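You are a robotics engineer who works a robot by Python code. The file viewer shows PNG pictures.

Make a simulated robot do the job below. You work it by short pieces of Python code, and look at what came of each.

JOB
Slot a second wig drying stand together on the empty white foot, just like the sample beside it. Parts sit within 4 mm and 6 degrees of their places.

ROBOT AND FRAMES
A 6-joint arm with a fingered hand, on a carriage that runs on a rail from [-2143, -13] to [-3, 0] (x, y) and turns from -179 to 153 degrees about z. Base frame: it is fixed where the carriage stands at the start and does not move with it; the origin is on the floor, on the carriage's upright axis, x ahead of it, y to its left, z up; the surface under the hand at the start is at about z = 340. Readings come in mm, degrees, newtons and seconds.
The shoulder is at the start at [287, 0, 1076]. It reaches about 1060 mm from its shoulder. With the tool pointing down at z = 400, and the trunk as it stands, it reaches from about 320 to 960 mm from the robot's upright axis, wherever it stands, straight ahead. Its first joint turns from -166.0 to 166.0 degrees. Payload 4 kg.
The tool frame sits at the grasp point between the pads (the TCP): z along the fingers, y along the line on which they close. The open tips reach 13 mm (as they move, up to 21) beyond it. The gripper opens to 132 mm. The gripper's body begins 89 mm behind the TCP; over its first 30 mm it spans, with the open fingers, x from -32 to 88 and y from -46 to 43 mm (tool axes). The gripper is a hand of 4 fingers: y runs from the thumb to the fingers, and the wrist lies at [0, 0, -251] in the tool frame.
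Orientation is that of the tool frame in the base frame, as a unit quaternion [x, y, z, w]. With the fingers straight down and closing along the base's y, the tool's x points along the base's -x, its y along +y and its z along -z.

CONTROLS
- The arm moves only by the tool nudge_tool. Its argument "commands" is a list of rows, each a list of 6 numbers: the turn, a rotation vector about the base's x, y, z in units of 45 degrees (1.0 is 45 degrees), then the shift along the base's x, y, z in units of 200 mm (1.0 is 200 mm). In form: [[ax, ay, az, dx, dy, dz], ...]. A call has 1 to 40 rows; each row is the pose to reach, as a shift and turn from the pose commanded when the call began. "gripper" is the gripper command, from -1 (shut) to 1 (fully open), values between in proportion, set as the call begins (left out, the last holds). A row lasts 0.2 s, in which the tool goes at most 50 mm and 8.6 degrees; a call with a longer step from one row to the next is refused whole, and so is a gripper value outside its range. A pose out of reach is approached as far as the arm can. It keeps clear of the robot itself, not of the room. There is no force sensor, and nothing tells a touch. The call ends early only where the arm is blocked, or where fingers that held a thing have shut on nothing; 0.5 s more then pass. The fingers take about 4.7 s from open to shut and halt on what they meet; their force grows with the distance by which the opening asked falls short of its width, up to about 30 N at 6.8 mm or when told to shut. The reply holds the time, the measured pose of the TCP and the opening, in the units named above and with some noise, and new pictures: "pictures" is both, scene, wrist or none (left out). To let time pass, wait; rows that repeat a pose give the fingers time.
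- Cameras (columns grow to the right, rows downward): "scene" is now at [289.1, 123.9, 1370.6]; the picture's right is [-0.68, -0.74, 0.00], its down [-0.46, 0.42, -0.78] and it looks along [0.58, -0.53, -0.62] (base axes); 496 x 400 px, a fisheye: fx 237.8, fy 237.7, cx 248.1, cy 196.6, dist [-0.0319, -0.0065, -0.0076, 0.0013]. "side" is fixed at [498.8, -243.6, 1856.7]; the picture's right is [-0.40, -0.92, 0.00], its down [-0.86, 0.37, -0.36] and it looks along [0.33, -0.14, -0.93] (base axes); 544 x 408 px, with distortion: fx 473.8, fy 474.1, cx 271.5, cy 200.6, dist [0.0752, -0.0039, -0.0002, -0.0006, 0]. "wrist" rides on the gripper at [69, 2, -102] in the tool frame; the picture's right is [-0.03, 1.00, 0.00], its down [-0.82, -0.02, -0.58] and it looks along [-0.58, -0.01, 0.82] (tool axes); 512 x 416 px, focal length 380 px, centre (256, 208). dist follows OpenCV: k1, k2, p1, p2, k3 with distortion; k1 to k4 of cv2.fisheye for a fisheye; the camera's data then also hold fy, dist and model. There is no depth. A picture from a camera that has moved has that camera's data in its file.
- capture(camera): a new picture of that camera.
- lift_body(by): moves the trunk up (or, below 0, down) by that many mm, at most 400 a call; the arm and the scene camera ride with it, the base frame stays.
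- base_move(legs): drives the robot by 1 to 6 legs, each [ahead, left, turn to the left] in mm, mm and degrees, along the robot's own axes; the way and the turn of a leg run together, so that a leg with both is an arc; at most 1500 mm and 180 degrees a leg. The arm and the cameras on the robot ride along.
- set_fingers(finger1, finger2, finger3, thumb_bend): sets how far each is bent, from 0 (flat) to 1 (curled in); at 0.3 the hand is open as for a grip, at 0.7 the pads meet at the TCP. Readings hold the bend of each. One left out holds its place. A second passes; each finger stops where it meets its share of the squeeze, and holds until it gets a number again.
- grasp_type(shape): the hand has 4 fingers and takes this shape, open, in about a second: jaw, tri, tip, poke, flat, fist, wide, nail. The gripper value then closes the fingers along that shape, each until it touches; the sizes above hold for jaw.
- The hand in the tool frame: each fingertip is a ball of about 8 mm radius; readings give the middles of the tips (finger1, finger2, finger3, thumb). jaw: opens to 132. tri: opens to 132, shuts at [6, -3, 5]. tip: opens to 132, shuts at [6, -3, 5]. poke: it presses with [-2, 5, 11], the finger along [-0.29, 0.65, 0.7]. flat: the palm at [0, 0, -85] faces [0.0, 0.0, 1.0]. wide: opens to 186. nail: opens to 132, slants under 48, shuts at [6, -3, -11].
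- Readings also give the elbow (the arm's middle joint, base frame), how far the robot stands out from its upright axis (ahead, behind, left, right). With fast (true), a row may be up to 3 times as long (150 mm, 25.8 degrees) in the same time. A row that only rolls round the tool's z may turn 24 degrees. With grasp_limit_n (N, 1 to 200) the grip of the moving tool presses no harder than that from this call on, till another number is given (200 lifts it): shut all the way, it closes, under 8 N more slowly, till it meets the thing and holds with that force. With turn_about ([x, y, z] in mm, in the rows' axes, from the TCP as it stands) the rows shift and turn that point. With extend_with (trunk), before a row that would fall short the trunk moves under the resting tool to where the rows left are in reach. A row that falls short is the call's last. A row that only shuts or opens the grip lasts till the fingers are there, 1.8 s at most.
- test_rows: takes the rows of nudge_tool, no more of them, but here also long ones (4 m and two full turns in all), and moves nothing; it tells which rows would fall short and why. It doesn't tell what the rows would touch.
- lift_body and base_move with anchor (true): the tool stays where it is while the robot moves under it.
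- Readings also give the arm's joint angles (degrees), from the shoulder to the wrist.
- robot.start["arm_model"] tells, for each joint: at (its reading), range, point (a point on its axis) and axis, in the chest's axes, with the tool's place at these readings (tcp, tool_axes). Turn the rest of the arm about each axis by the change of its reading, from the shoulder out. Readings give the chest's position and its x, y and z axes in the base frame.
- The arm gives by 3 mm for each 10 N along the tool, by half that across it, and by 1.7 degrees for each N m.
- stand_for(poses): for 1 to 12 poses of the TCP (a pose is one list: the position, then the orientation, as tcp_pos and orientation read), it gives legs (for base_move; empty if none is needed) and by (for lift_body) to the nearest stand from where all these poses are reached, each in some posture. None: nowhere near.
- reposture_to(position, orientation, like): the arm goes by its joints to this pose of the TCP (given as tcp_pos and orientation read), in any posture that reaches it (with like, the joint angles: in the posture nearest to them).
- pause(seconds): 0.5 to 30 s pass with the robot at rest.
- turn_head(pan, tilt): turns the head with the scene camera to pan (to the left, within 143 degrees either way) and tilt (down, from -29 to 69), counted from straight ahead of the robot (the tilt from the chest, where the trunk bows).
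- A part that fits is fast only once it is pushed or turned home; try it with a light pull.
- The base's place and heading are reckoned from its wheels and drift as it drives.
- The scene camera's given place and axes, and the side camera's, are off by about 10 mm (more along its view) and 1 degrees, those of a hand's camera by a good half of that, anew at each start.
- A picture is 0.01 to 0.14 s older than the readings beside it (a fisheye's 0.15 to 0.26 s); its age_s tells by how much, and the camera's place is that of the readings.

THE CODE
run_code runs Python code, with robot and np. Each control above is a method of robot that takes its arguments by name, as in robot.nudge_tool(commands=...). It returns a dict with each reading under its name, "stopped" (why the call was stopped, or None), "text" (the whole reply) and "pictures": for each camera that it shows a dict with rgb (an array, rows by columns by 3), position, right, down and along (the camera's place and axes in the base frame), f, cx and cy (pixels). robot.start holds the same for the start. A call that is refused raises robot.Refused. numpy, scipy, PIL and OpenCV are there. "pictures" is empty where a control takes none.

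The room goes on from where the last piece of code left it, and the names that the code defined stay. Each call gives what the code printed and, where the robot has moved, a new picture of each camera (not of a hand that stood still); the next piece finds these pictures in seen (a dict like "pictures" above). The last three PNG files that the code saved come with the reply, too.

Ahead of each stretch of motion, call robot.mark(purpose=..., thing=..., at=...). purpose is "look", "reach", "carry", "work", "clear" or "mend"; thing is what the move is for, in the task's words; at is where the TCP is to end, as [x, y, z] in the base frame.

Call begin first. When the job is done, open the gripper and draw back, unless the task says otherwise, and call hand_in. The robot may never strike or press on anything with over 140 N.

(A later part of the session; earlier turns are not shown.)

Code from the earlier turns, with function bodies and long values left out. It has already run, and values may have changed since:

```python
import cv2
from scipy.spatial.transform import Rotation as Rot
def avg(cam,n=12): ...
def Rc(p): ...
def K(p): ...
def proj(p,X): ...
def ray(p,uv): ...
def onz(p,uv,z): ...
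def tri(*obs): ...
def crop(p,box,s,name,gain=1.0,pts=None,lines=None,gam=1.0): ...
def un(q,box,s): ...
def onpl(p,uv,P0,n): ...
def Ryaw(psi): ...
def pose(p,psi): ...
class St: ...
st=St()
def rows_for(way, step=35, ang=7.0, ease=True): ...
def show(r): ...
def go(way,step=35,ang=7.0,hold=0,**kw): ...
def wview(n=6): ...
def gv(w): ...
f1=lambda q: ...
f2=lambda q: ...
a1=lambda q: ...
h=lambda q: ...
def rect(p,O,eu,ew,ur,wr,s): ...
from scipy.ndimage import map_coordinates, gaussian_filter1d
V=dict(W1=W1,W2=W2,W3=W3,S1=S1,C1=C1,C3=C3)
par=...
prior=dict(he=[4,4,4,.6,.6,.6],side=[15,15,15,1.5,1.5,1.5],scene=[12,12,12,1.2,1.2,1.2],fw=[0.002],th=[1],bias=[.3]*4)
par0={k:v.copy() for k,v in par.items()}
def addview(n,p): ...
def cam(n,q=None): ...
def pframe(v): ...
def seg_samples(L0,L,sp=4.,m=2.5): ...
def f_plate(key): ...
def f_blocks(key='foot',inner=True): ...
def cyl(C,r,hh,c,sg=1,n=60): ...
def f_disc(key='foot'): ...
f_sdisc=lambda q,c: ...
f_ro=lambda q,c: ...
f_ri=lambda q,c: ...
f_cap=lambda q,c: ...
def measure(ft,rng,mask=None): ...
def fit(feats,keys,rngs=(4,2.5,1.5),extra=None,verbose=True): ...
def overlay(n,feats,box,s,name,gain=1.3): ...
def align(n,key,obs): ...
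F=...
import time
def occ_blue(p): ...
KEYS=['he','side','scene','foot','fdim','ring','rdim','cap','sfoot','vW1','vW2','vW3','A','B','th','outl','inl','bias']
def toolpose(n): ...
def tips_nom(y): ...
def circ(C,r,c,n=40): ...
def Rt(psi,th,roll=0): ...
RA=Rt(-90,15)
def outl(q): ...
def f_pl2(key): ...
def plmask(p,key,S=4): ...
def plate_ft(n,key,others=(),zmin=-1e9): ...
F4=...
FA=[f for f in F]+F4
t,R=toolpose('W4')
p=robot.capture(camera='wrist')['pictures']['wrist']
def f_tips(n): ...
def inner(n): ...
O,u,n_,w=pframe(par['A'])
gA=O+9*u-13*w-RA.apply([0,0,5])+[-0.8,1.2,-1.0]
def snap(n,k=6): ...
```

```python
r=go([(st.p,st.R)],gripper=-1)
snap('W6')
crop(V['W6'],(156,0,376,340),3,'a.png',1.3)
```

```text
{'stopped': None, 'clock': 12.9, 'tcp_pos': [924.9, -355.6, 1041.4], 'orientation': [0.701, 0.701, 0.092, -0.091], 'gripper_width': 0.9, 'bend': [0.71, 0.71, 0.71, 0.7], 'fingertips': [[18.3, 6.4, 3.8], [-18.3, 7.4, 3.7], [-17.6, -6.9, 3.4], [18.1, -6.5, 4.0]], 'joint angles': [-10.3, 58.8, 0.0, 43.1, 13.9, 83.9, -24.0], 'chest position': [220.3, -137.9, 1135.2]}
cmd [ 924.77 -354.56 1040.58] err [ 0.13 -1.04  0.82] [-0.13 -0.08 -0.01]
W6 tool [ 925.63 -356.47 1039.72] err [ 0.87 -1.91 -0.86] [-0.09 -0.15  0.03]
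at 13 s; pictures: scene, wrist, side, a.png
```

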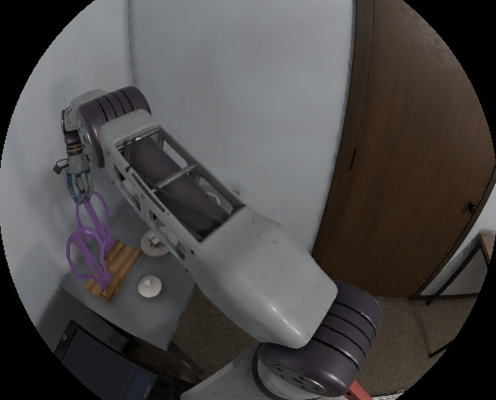

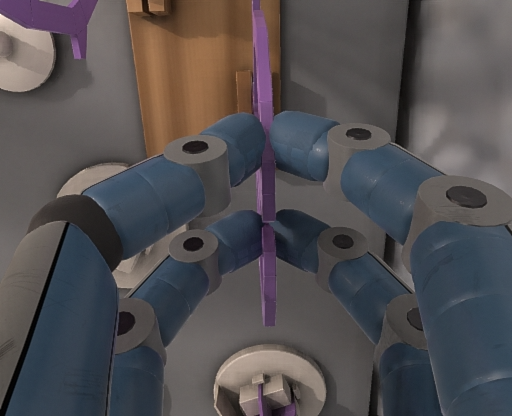

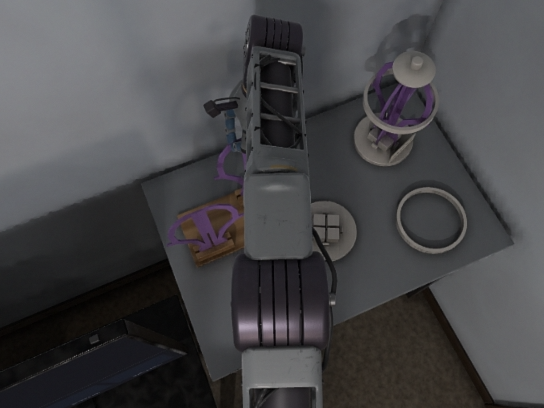

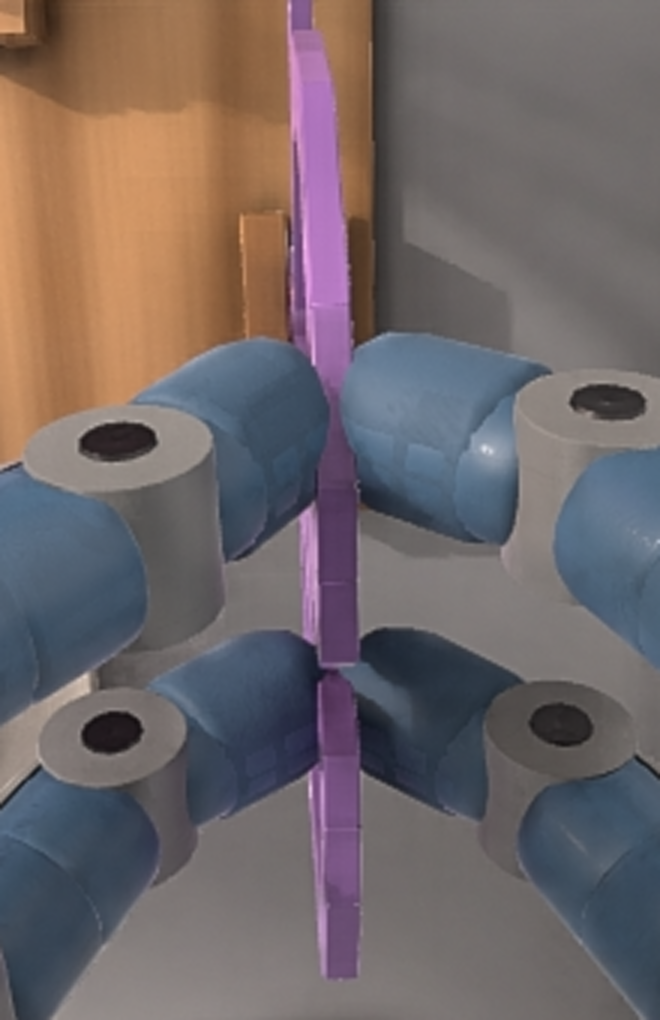

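```python
par['A6']=par['A'].copy()
fit([plate_ft('W6','A6',zmin=800)],['A6'],(3,2))
robot.mark(purpose="carry",thing="purple plate with the slot at the top",at=[768,-475,1042])
r=go([(st.p+[-5,0,10],RA),(st.p+[-6,0,45],RA)],step=12)
snap('W7'); addview('C7',avg('scene'))
par['A7']=par['A6']+[-6,0,45,0,0,0]
fit([plate_ft('W7','A7')],['A7'],(5,3,2))
overlay('W7',[plate_ft('W7','A7')],(156,0,376,340),3,'a.png')
overlay('C7',[plate_ft('C7','A7')],(50,160,200,310),6,'b.png')
```

```text
[('W6', 108, 0.08)]
A6 [ 926.24 -365.03 1050.88    0.61    1.41    0.24] +- [0.06 0.78 0.53 0.52 0.04 0.05]
{'stopped': None, 'clock': 14.4, 'tcp_pos': [918.8, -356.3, 1085.7], 'orientation': [0.701, 0.701, 0.092, -0.091], 'gripper_width': 0.9, 'bend': [0.71, 0.71, 0.71, 0.7], 'fingertips': [[18.3, 6.4, 3.8], [-18.3, 7.4, 3.7], [-17.6, -6.9, 3.4], [18.1, -6.5, 4.0]], 'joint angles': [-10.0, 56.2, 0.0, 41.2, 13.8, 88.2, -23.2], 'chest position': [220.3, -137.9, 1135.2]}
cmd [ 918.77 -354.56 1085.58] err [ 0.03 -1.74  0.12] [-0.13 -0.08 -0.01]
W7 tool [ 918.28 -356.69 1084.76] err [-0.49 -2.13 -0.82] [-0.15 -0.18 -0.11]
[('W7', 132, 0.13)]
A7 [ 918.66 -364.22 1096.69   -0.45    0.84   -0.03] +- [0.06 1.09 0.57 0.77 0.03 0.04]
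at 14 s; pictures: scene, wrist, side, a.png, b.png
```

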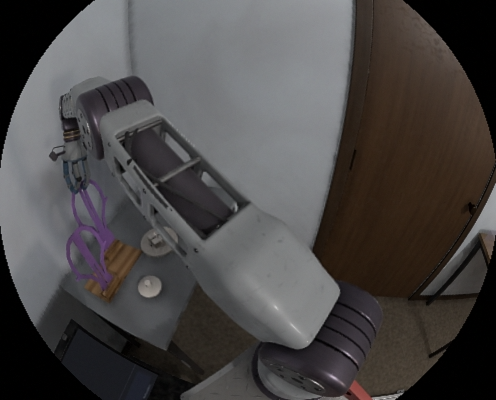

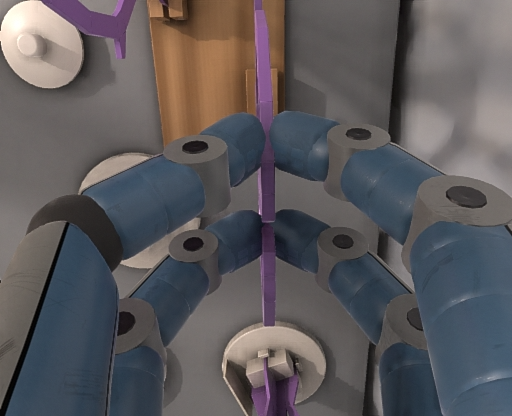

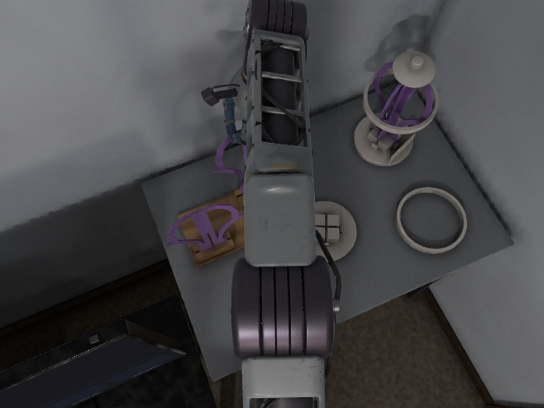

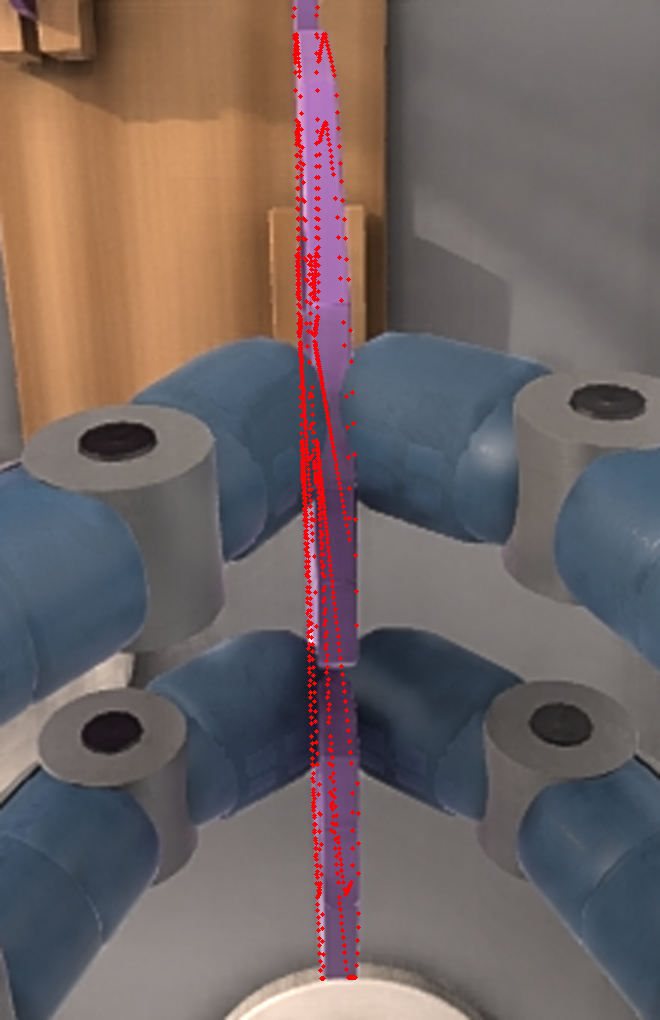

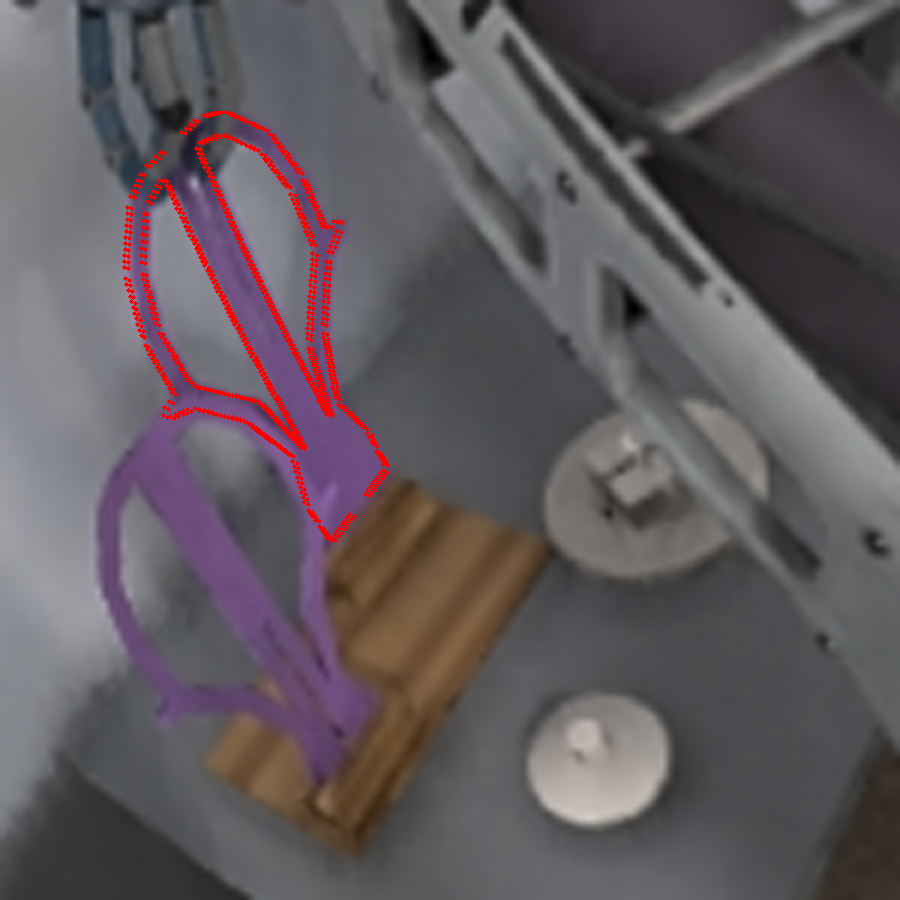

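```python
def polyocc(n,polys):
    m=V[n].get('occ',np.zeros(V[n]['L'].shape,np.uint8)).copy()
    for P_ in polys: cv2.fillPoly(m,[np.round(P_).astype(np.int32)],1)
    V[n]['occ']=m
bx=(50,160)
polyocc('C7',[un([(350,0),(600,400),(720,580),(900,900),(900,0)],bx,6),un([(60,0),(110,210),(220,190),(260,0)],bx,6)])
for n in('W6','W7'): polyocc(n,[[(240,108),(300,108),(300,182),(240,182)],[(240,205),(300,205),(300,270),(240,270)]])
F7=[plate_ft('W7','A7'),plate_ft('C7','A7',['B']),plate_ft('C7','B',['A7'],800),('C7',f_disc(),'L'),('C7',f_cap,'L'),('W7',f_cap,'L'),plate_ft('W7','B',zmin=800)]
fit(F7,['A7','vC7','len','scene'],(2,1.5))
def T_of(v):
    O,u,n,w=pframe(v); T=np.eye(4);T[:3,:3]=np.c_[n,u,w];T[:3,3]=O;return T
def v_of(T):
    e=Rot.from_matrix(T[:3,:3]).as_euler('ZYX',degrees=True); return np.r_[T[:3,3],e[::-1]]
def Ttool(n):
    t,R=toolpose(n);T=np.eye(4);T[:3,:3]=R;T[:3,3]=t;return T
def Tcmd(p,R):
    T=np.eye(4);T[:3,:3]=R.as_matrix();T[:3,3]=p;return T
print(v_of(Ttool('W7')@np.linalg.inv(Ttool('W6'))@T_of(par['A'])))
crop(V['W7'],(226,0,306,130),8,'a.png',1.3)
```

```text
[('W7', 96, 0.12), ('C7', 265, 0.06), ('C7', 287, 0.08), ('C7', 22, 0.08), ('C7', 40, 0.1), ('W7', 18, 0.56), ('W7', 40, 1.06)]
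A7 [ 918.71 -364.9  1095.39    0.18    0.85   -0.04] +- [0.06 0.47 0.44 0.25 0.04 0.05]
vC7 [-0.   -0.01 -0.   -0.    0.   -0.  ] +- [0.5  0.5  0.5  0.06 0.06 0.06]
len [280.91] +- [1.14]
scene [-1.8  -3.07 -1.99 -0.31  0.32 -0.24] +- [2.29 2.55 1.31 0.16 0.17 0.16]
[ 918.58 -363.68 1094.79   -0.05    1.43    0.23]
at 14 s; pictures: a.png
```

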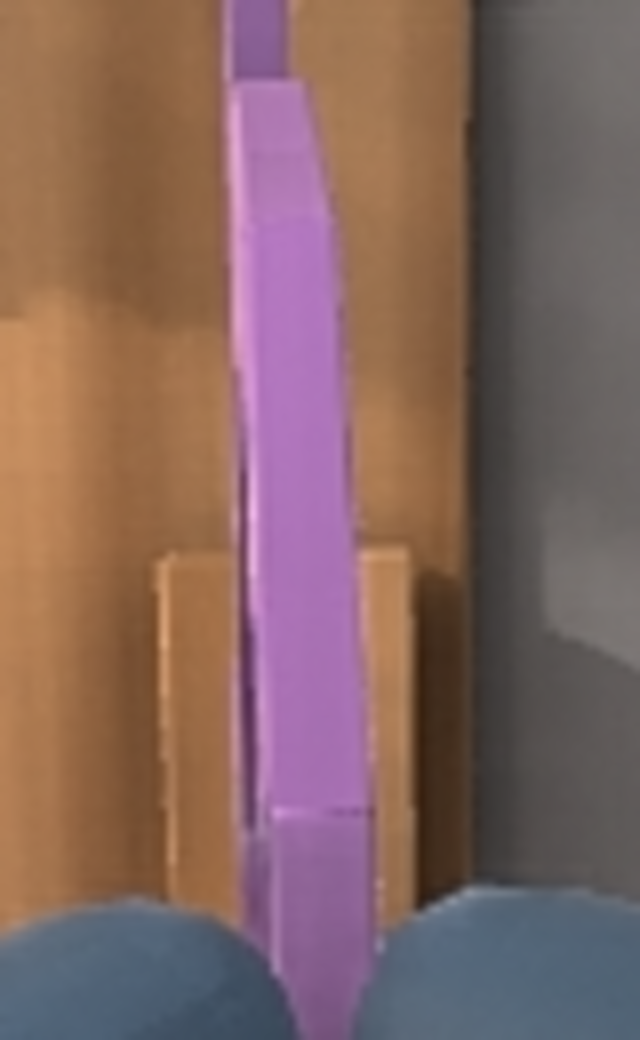

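```python
HA=np.linalg.inv(Ttool('W7'))@T_of(par['A7'])
def tool_for(v,H):
    T=T_of(v)@np.linalg.inv(H); return T[:3,3],Rot.from_matrix(T[:3,:3])
fx,fy,fz,fa=par['foot']
p1,R1=tool_for([850,-440,1098,0,0,-12],HA); p2,R2=tool_for([fx+15,fy+6,1096,0,0,fa],HA); p3,R3=tool_for([fx,fy,fz+281+7,0,0,fa],HA)
r=go([(p1,R1),(p2,R2),(p3+[0.5,1.5,0.5],R3)],step=25,ang=5)
snap('W8'); addview('C8',avg('scene'))
par['A8']=v_of(Ttool('W8')@HA)
overlay('W8',[plate_ft('W8','A8'),('W8',f_disc(),'L'),('W8',f_blocks(),'L')],(156,0,376,220),5,'a.png')
overlay('C8',[plate_ft('C8','A8')],(50,160,200,310),6,'b.png')
```

```text
{'stopped': None, 'clock': 16.6, 'tcp_pos': [768.6, -473.9, 1075.4], 'orientation': [0.839, 0.529, 0.113, -0.064], 'gripper_width': 9.0, 'bend': [0.7, 0.69, 0.7, 0.67], 'fingertips': [[17.9, 9.0, 5.6], [-18.1, 10.3, 4.0], [-18.2, -10.5, 3.3], [17.6, -10.5, 3.9]], 'joint angles': [5.1, 38.2, 0.0, 77.3, 15.8, 67.6, -18.1], 'chest position': [220.3, -137.9, 1135.2]}
cmd [ 767.9  -473.86 1076.13] err [ 0.7  -0.04 -0.73] [0.35 0.2  0.26]
W8 tool [ 768.35 -476.36 1076.05] err [ 0.44 -2.5  -0.08] [0.1  0.12 0.12]
at 17 s; pictures: scene, wrist, side, a.png, b.png
```

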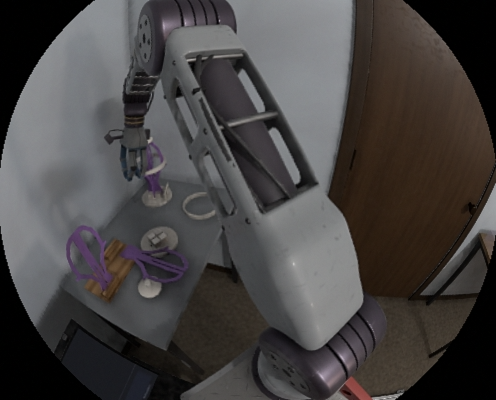

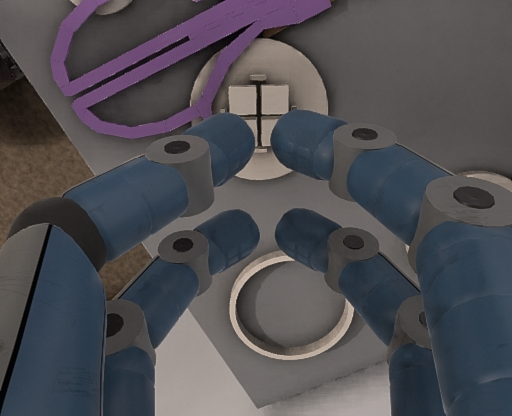

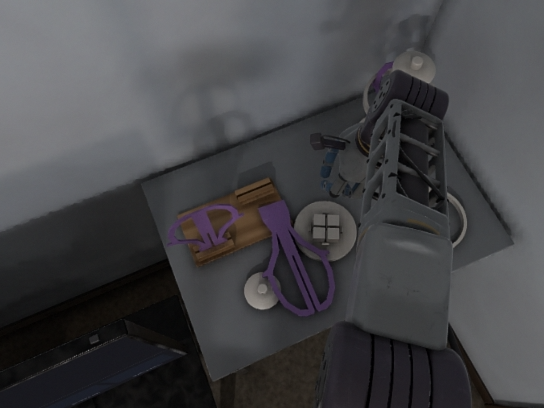

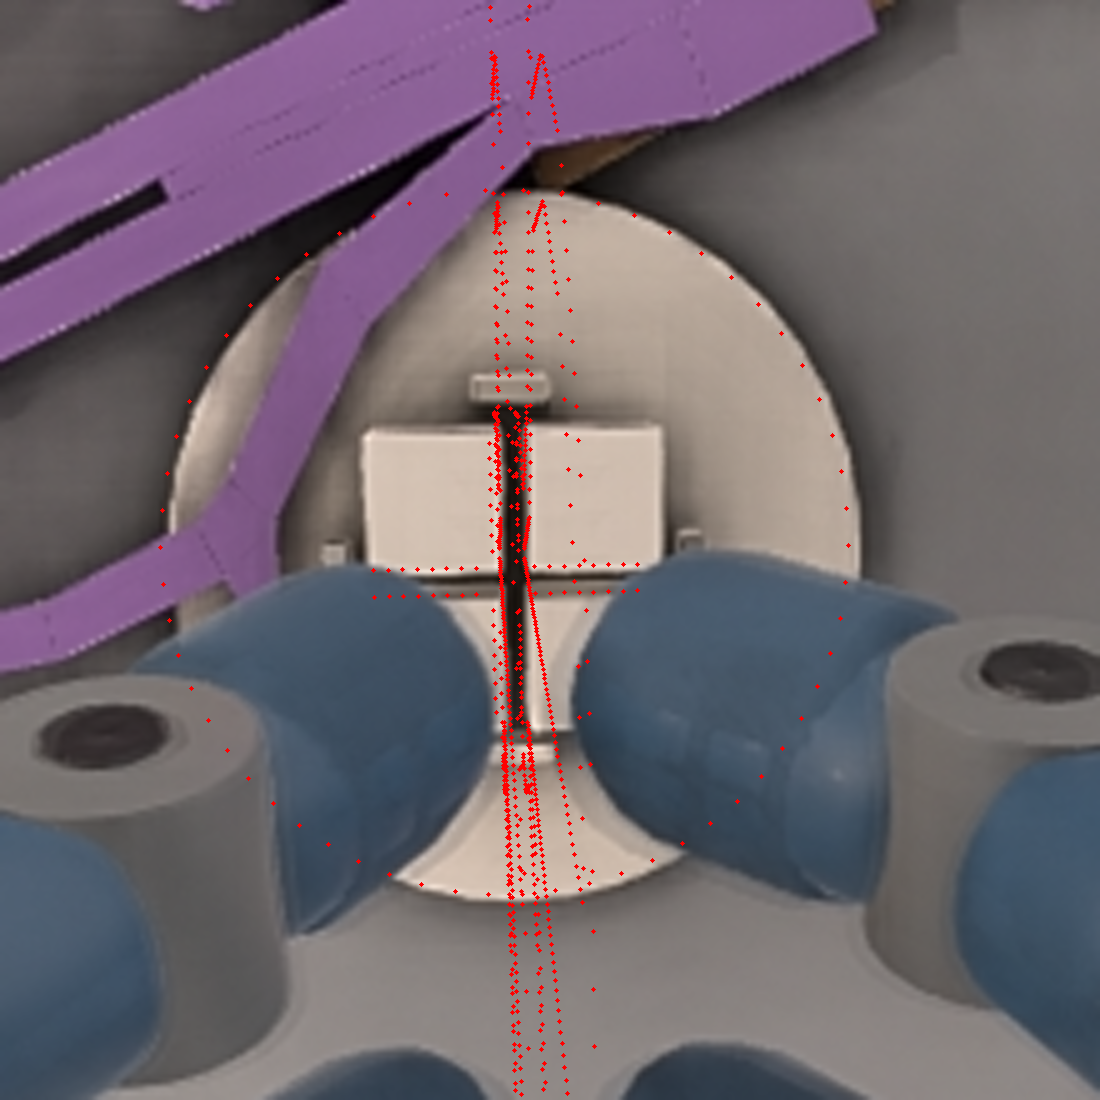

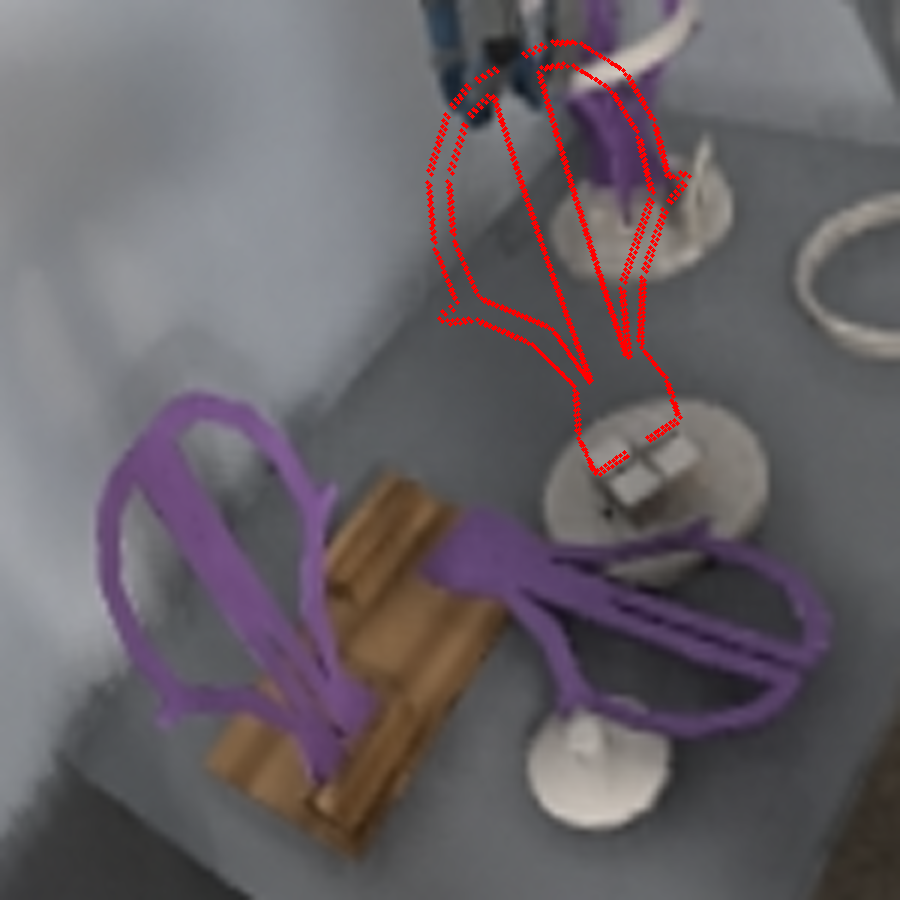

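```python
print(st.last['text'])
r=robot.pause(seconds=0.5); show(r); st.last=r
addview('S8',avg('side',16))
crop(V['S8'],(225,180,375,335),7,'a.png',1.7)
crop(V['W8'],(30,0,350,190),4,'b.png',1.3)
crop(avg('wrist',2),(156,80,376,300),3,'c.png',1.3)
```

```text
clock: 16.6
tcp_pos: [768.6, -473.9, 1075.4]
orientation: [0.839, 0.529, 0.113, -0.064]
gripper_width: 9.0
shape: jaw
bend: [0.7, 0.69, 0.7, 0.67]
fingertips: [[17.9, 9.0, 5.6], [-18.1, 10.3, 4.0], [-18.2, -10.5, 3.3], [17.6, -10.5, 3.9]]
joint angles: [5.1, 38.2, 0.0, 77.3, 15.8, 67.6, -18.1]
elbow: [451.9, -315.4, 1447.5]
joints allow a turn about the tool's z of: [190.0, -150.0]
trunk travel left (down, up): [-452.0, 176.0]
robot x, y, heading: [-0.1, -2.5, -32.2]
stands out: [960.0, 2073.0, 242.0, 1383.0]
chest position: [220.3, -137.9, 1135.2]
chest axes: [[0.8471, -0.5314, 0.0], [0.5314, 0.8471, 0.0], [0.0, 0.0, 1.0]]
head pan, tilt: [-42.5, 38.4]
{'stopped': None, 'clock': 17.3, 'tcp_pos': [768.8, -473.7, 1075.5], 'orientation': [0.839, 0.529, 0.112, -0.062], 'gripper_width': 0.0, 'bend': [0.7, 0.7, 0.7, 0.7], 'fingertips': [[17.3, 6.8, 5.5], [-18.1, 6.8, 4.9], [-17.9, -7.1, 5.1], [17.3, -8.7, 5.1]], 'joint angles': [5.1, 38.2, 0.0, 77.2, 15.8, 67.6, -18.0], 'chest position': [220.3, -137.9, 1135.2]}
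at 17 s; pictures: scene, wrist, side, a.png, b.png, c.png
```

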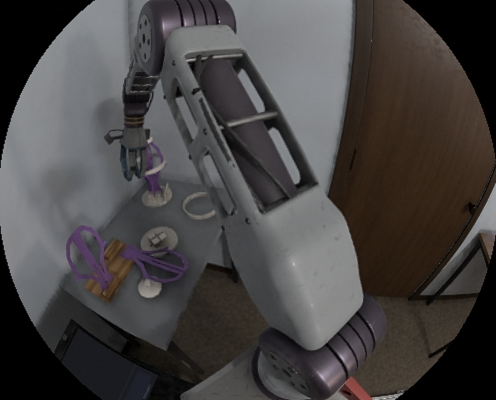

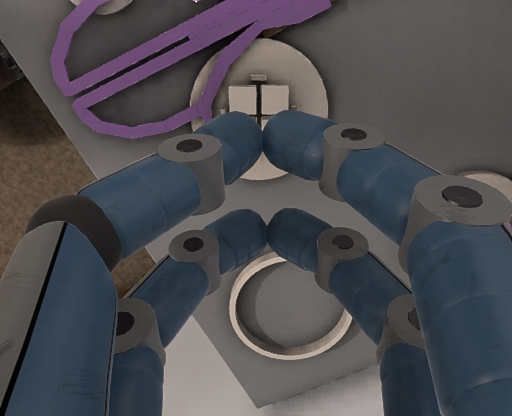

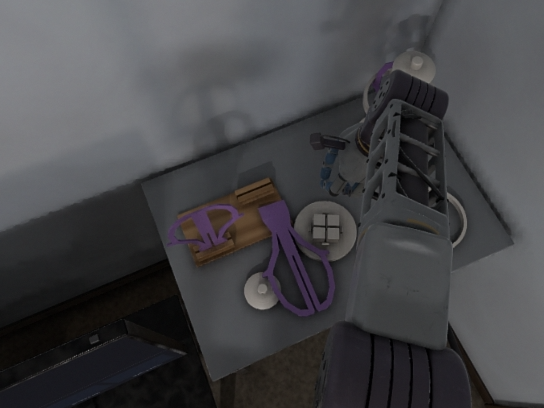

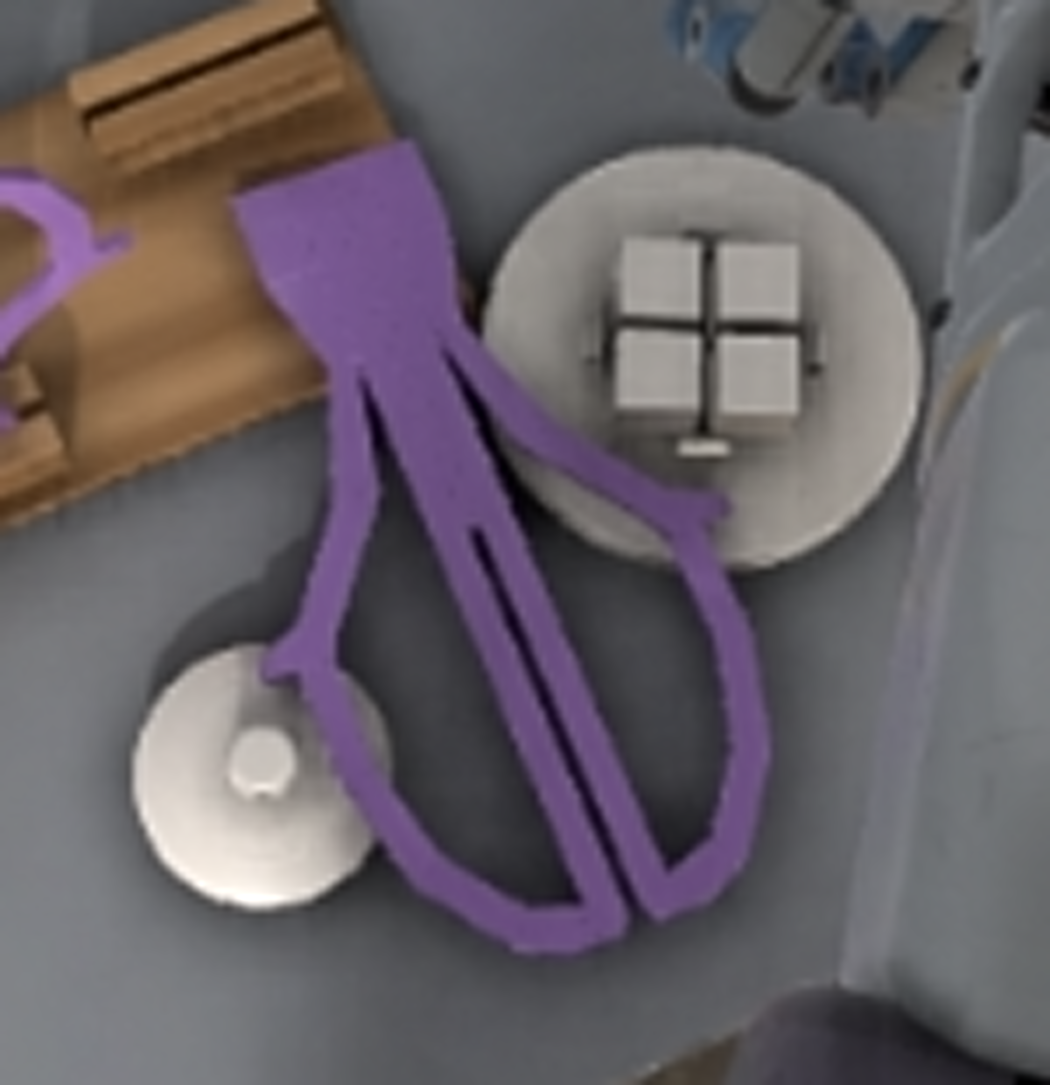

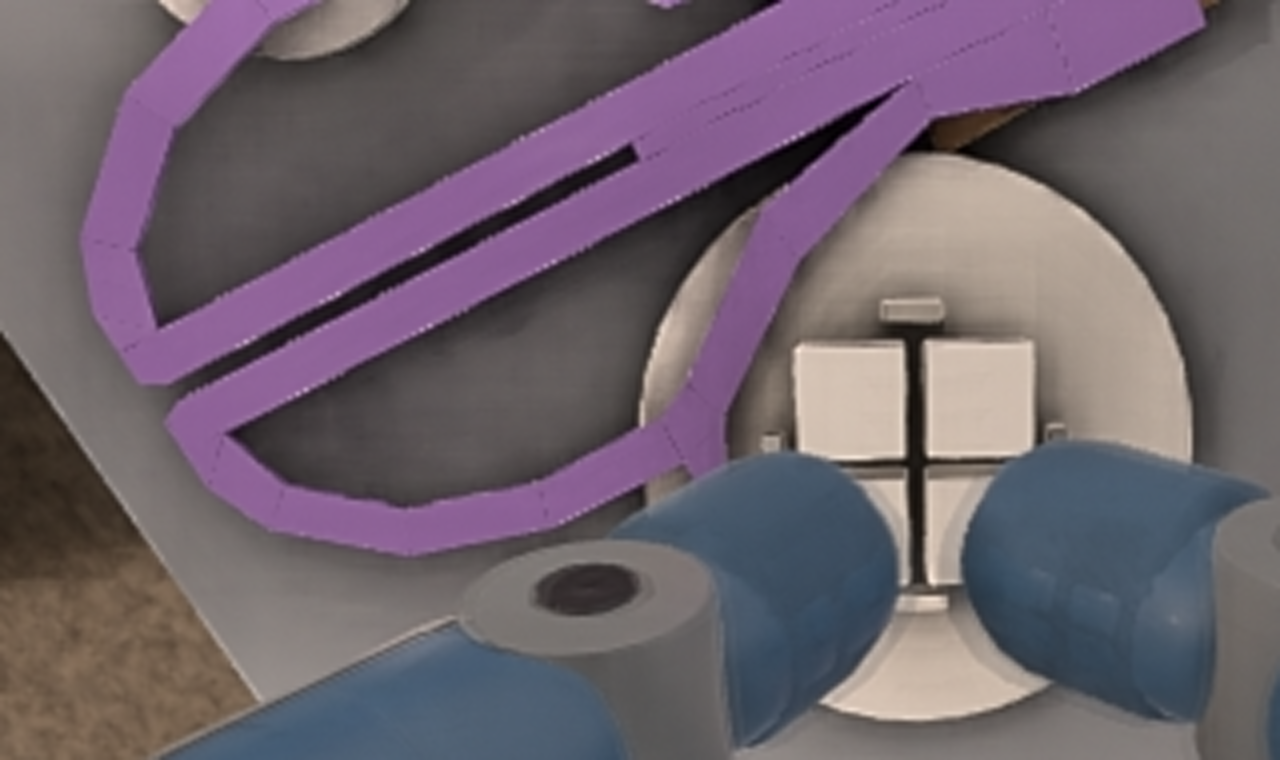

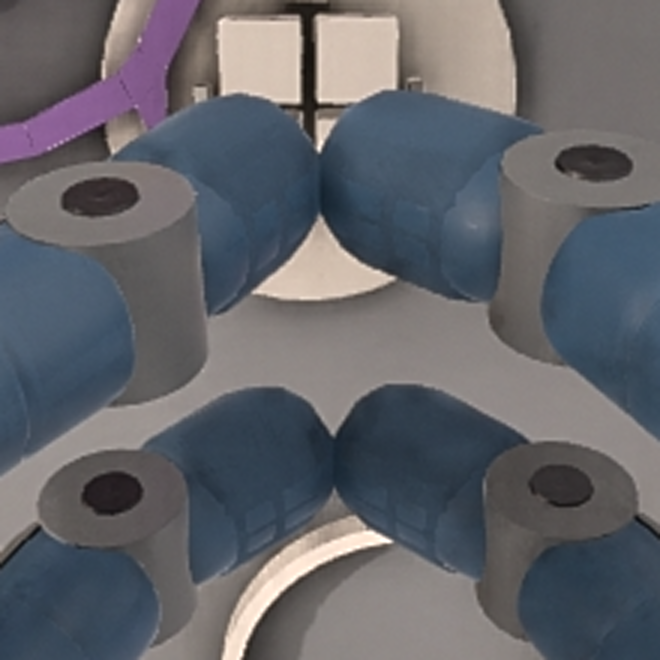

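```python
snap('W9'); addview('C9',avg('scene'))
polyocc('S8',[[(352,100),(352,408),(544,408),(544,100)]])
for k in('foot','cap','B'): par[k+'2']=par[k].copy()
p=cam('S8'); bx=(225,180)
top=onz(p,un((641,923),bx,7),779); bot=onz(p,un((323,169),bx,7),774); print(top,bot,np.linalg.norm(top-bot))
w=(top-bot)/np.linalg.norm(top-bot); u=np.cross(w,[0,0,1]);u/=np.linalg.norm(u); n_=np.cross(u,w)
TL0=np.eye(4);TL0[:3,:3]=np.c_[n_,u,w];TL0[:3,3]=top; print(TL0)
def Tloc(T0,v):
    T=np.eye(4);T[:3,:3]=Rot.from_rotvec(np.radians(v[3:])).as_matrix()@T0[:3,:3];T[:3,3]=T0[:3,3]+v[:3];return T
def keyT(T0,k):
    par.setdefault(k,np.zeros(6))
    def f(q):
        T=Tloc(T0,q[k]); return T[:3,3],T[:3,1],T[:3,0],T[:3,2]
    return f
kL=keyT(TL0,'AL')
def fixz(k,idx): return lambda q:(q[k+'2'][idx]-par[k][idx])*100
fit([('S8',f_disc('foot2'),'L'),('S8',f_blocks('foot2'),'L')],['foot2'],(2,1.5),extra=fixz('foot',[2]))
fit([('S1',f_disc('foot2'),'L'),('S1',f_blocks('foot2'),'L')],['foot2'],(2,1.5),extra=fixz('foot',[2]))
f_cap2=lambda q,c:cyl(q['cap2'][:3],q['cap2'][3],0,c,n=40)
fit([('S8',f_cap2,'L')],['cap2'],(2,1.5),extra=fixz('cap',[2,3])); print(par['cap'])
fit([plate_ft('S8',kL)],['AL'],(3,1.5),extra=lambda q:q['AL'][2:5]/3)
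overlay('W9',[plate_ft('W9',kL),('W9',f_ro,'L'),('W9',f_ri,'L'),('W9',f_disc(),'L'),('W9',f_cap2,'L')],(0,0,512,416),2,'a.png')
crop(np.vstack([V['W7']['rgbf'][100:185,170:380],V['W9']['rgbf'][100:185,170:380]]),(0,0,210,170),6,'b.png',1.3)
```

```text
W9 tool [ 768.47 -476.33 1076.08] err [ 0.56 -2.47 -0.05] [0.09 0.15 0.14]
[ 597.38 -381.02  779.  ] [ 875.67 -389.29  774.  ] 278.4576797150637
[[   0.02    0.03   -1.    597.38]
 [  -0.      1.      0.03 -381.02]
 [   1.     -0.      0.02  779.  ]
 [   0.      0.      0.      1.  ]]
[('S8', 40, 0.13), ('S8', 64, 0.13)]
foot2 [ 764.33 -482.79  798.3   -25.73] +- [0.24 0.26 0.01 0.71]
[('S1', 60, 0.13), ('S1', 64, 0.13)]
foot2 [ 764.27 -482.94  798.3   -25.55] +- [0.24 0.24 0.01 0.71]
[('S8', 26, 0.1)]
cap2 [ 689.35 -288.69  775.35   42.4 ] +- [0.41 0.52 0.01 0.01]
[ 690.29 -289.63  775.35   42.4 ]
[('S8', 425, 0.08)]
AL [-1.14  0.87  3.85  3.38  1.11 -0.15] +- [0.34 0.33 2.21 0.69 0.43 0.11]
at 17 s; pictures: a.png, b.png
```

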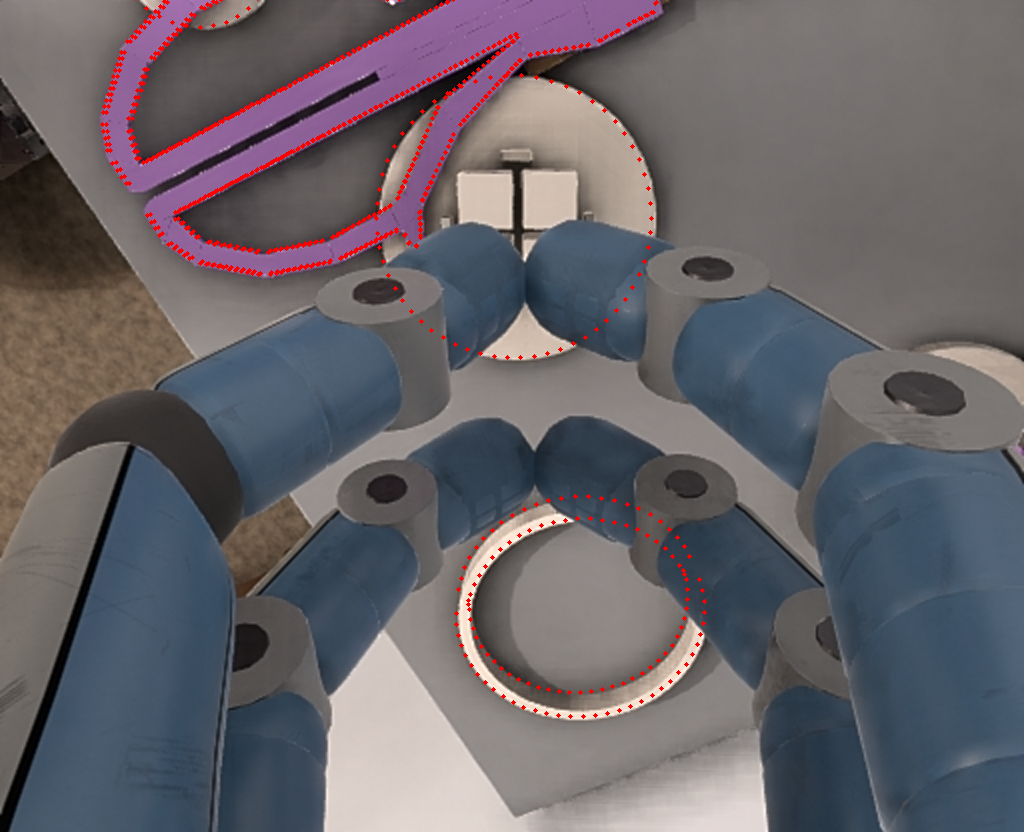

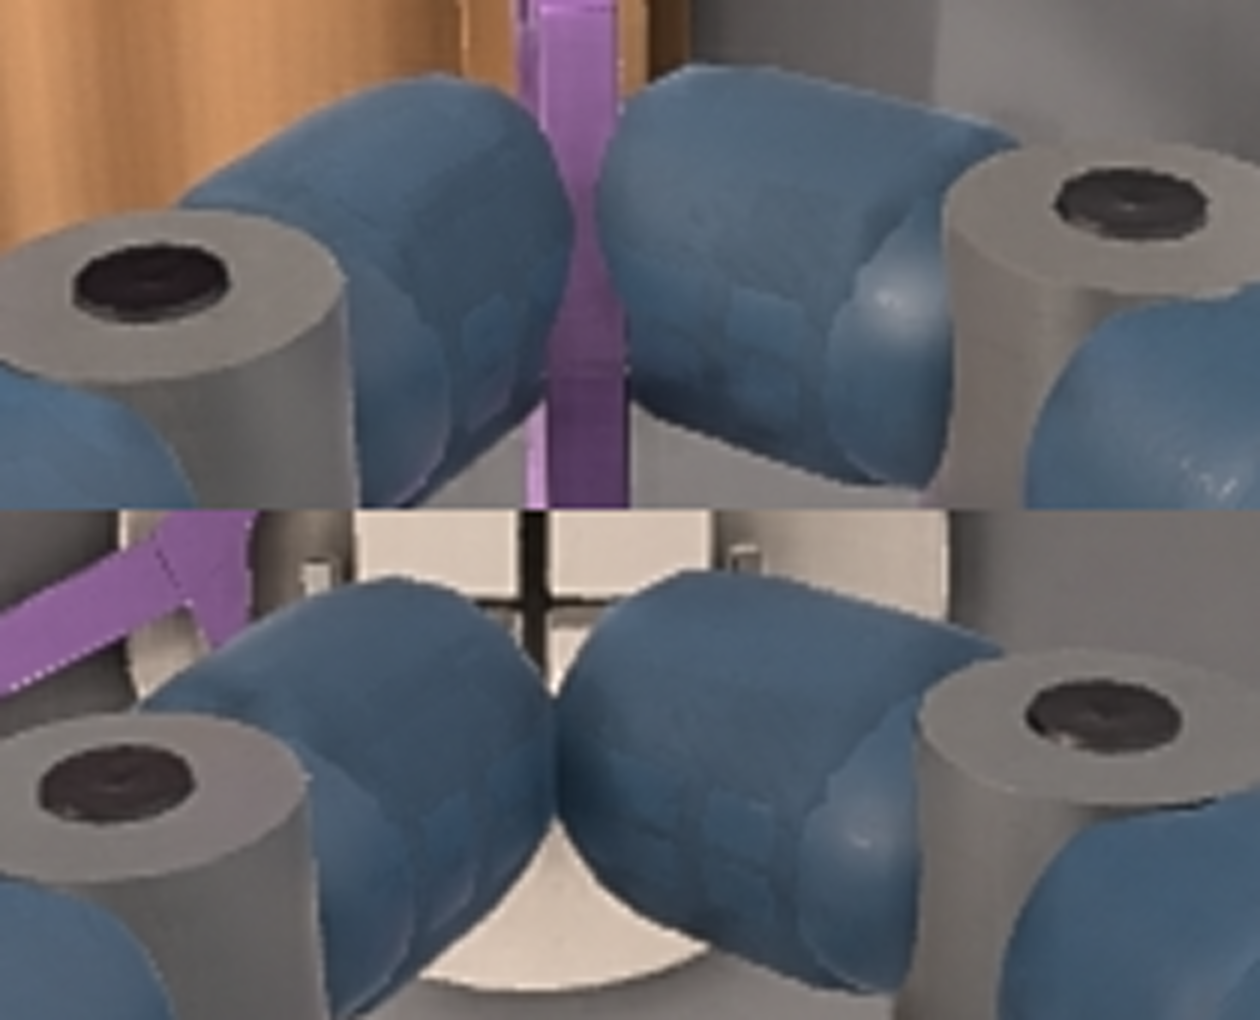

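```python
polyocc('W9',[[(0,220),(160,125),(215,112),(310,108),(390,120),(512,200),(512,416),(350,416),(320,290),(220,290),(130,416),(0,416)]])
F9=[plate_ft('W9',kL),plate_ft('S8',kL),plate_ft('C9',kL,['B']),('W9',f_ro,'L'),('W9',f_ri,'L'),('W9',f_disc(),'L'),('W9',f_blocks(),'L'),('W9',f_cap2,'L'),('C9',f_disc(),'L'),plate_ft('C9','B',zmin=800),('W7',f_cap,'L'),plate_ft('W7','B',zmin=800)]
KEYS2=KEYS+['vW4','vW7','vW9','vC9','AL','len']
t0=time.time(); FA=[f for f in FA if not(f[0]=='W4' and len(f)>3 and f[2]=='L')]
fit(FA+F9,KEYS2,(2.5,)); print(time.time()-t0)
TL=Tloc(TL0,par['AL']); print(TL)
def spine_pose(T,wg,back=0):
    # tool x along the plate's w, tool z along -n
    x=T[:3,2];z=-T[:3,0];R=Rot.from_matrix(np.c_[x,np.cross(z,x),z]); return T[:3,3]+wg*x-(4.5+back)*z,R
pg,Rg=spine_pose(TL,-116,45); print(pg,Rg.as_quat())
robot.mark(purpose="mend",thing="fallen purple plate with the slot at the top",at=[float(x) for x in spine_pose(TL,-116)[0]])
r=go([(spine_pose(TL,-116,110)[0],Rg),(pg,Rg)],step=35,ang=8.3,gripper=gv(48))
snap('W10')
overlay('W10',[plate_ft('W10',kL),('W10',f_disc(),'L'),('W10',f_blocks(),'L'),('W10',f_cap2,'L')],(0,0,512,416),2,'a.png')
```

```text
[('W1', 52, 0.11), ('W1', 311, 0.12), ('W1', 182, 0.15), ('W1', 53, 0.11), ('W1', 58, 0.11), ('W1', 40, 0.13), ('W1', 64, 0.12), ('W1', 49, 0.1), ('W2', 57, 0.15), ('W2', 275, 0.15), ('W2', 42, 0.09), ('W2', 53, 0.12), ('W2', 52, 0.13), ('W2', 11, 0.06), ('W2', 64, 0.02), ('W2', 42, 0.13), ('W3', 56, 0.13), ('W3', 171, 0.14), ('W3', 60, 0.15), ('W3', 52, 0.11), ('W3', 52, 0.09), ('W3', 15, 0.16), ('W3', 64, 0.03), ('W3', 43, 0.12), ('S1', 60, 0.15), ('S1', 293, 0.11), ('S1', 284, 0.09), ('S1', 59, 0.12), ('S1', 55, 0.13), ('S1', 40, 0.08), ('S1', 64, 0.12), ('S1', 47, 0.13), ('C1', 60, 0.23), ('C1',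 246, 0.15), ('C1', 236, 0.13), ('C1', 58, 0.26), ('C1', 59, 0.24), ('C1', 40, 0.09), ('W4', 262, 0.17), ('W4', 51, 0.08), ('W4', 17, 0.2), ('W4', 39, 0.36), ('W9', 299, 0.2), ('S8', 425, 0.08), ('C9', 345, 0.11), ('W9', 25, 0.11), ('W9', 22, 0.12), ('W9', 21, 0.21), ('W9', 10, 0.16), ('W9', 4, 0.4), ('C9', 42, 0.08), ('C9', 336, 0.1), ('W7', 23, 0.15), ('W7', 54, 0.14)]
he [-1.97  0.46 -4.49 -0.33 -0.2  -0.02] +- [1.02 1.42 1.65 0.07 0.1  0.13]
side [ 0.92 -1.34 -7.31 -0.09 -0.65  0.19] +- [1.83 1.88 2.47 0.09 0.1  0.14]
scene [-0.97 -4.08 -2.4  -0.27  0.38 -0.13] +- [2.54 2.43 2.05 0.1  0.15 0.14]
foot [ 763.71 -483.51  800.11  -25.89] +- [0.8  0.61 2.07 0.28]
fdim [30.    2.72 74.71 27.04 10.88] +- [1.   0.18 0.24 0.42 0.62]
ring [ 687.74 -726.86  778.45] +- [0.98 0.86 2.19]
rdim [81.24 73.96 15.63] +- [0.29 0.27 0.51]
cap [ 690.13 -290.38  776.71   42.35] +- [0.91 0.58 2.07 0.19]
sfoot [ 928.22 -727.86] +- [1.21 1.16]
vW1 [-0.04 -0.19  0.08  0.04 -0.03  0.04] +- [0.45 0.45 0.41 0.04 0.05 0.04]
vW2 [ 0.16  0.49 -0.34 -0.06 -0.01  0.01] +- [0.32 0.35 0.33 0.04 0.04 0.04]
vW3 [ 0.51  0.13 -0.33 -0.04  0.07  0.02] +- [0.31 0.34 0.33 0.04 0.04 0.04]
A [ 925.99 -364.09 1050.98   -0.05    1.54    0.31] +- [1.   1.   1.94 0.08 0.08 0.15]
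B [ 820.23 -223.99 1050.48    0.03   -1.51    0.2 ] +- [1.08 0.87 1.94 0.1  0.09 0.19]
th [3.95] +- [0.08]
bias [0.16 0.05 0.03 0.07] +- [0.11 0.07 0.07 0.03]
vW4 [ 0.27  0.23  0.57 -0.    0.04 -0.02] +- [0.34 0.37 0.36 0.04 0.04 0.04]
vW7 [-0.19 -0.21 -0.36  0.01 -0.01 -0.01] +- [0.36 0.37 0.45 0.05 0.05 0.05]
vW9 [-0.74 -0.44  0.31  0.05 -0.06 -0.03] +- [0.4  0.44 0.41 0.05 0.05 0.05]
vC9 [-0.13  0.24 -0.33 -0.01 -0.06 -0.05] +- [0.46 0.45 0.45 0.04 0.04 0.05]
AL [-1.57  0.93  9.59  4.06  1.84 -0.41] +- [0.81 0.49 2.11 0.28 0.23 0.16]
len [280.99] +- [0.8]
32.57763648033142
[[   0.05    0.04   -1.    595.81]
 [  -0.07    1.      0.03 -380.09]
 [   1.      0.07    0.05  788.59]
 [   0.      0.      0.      1.  ]]
[ 714.05 -387.62  831.83] [ 0.02  1.    0.04 -0.03]
{'stopped': None, 'clock': 21.2, 'tcp_pos': [715.6, -389.4, 832.8], 'orientation': [0.02, 0.999, 0.036, -0.025], 'gripper_width': 48.8, 'bend': [0.55, 0.55, 0.55, 0.55], 'fingertips': [[18.6, 31.9, 5.8], [-18.4, 32.0, 5.0], [-18.1, -32.7, 4.8], [18.8, -32.4, 5.1]], 'joint angles': [-4.1, 48.9, 0.0, 100.0, 4.0, 35.6, -119.0], 'chest position': [220.2, -137.9, 1135.2]}
cmd [ 714.05 -387.62  831.83] err [ 1.55 -1.78  0.97] [ 0.07 -0.06 -0.22]
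W10 tool [ 713.29 -388.85  832.37] err [-0.75 -1.23  0.55] [ 0.09  0.05 -0.21]
at 21 s; pictures: scene, wrist, side, a.png
```

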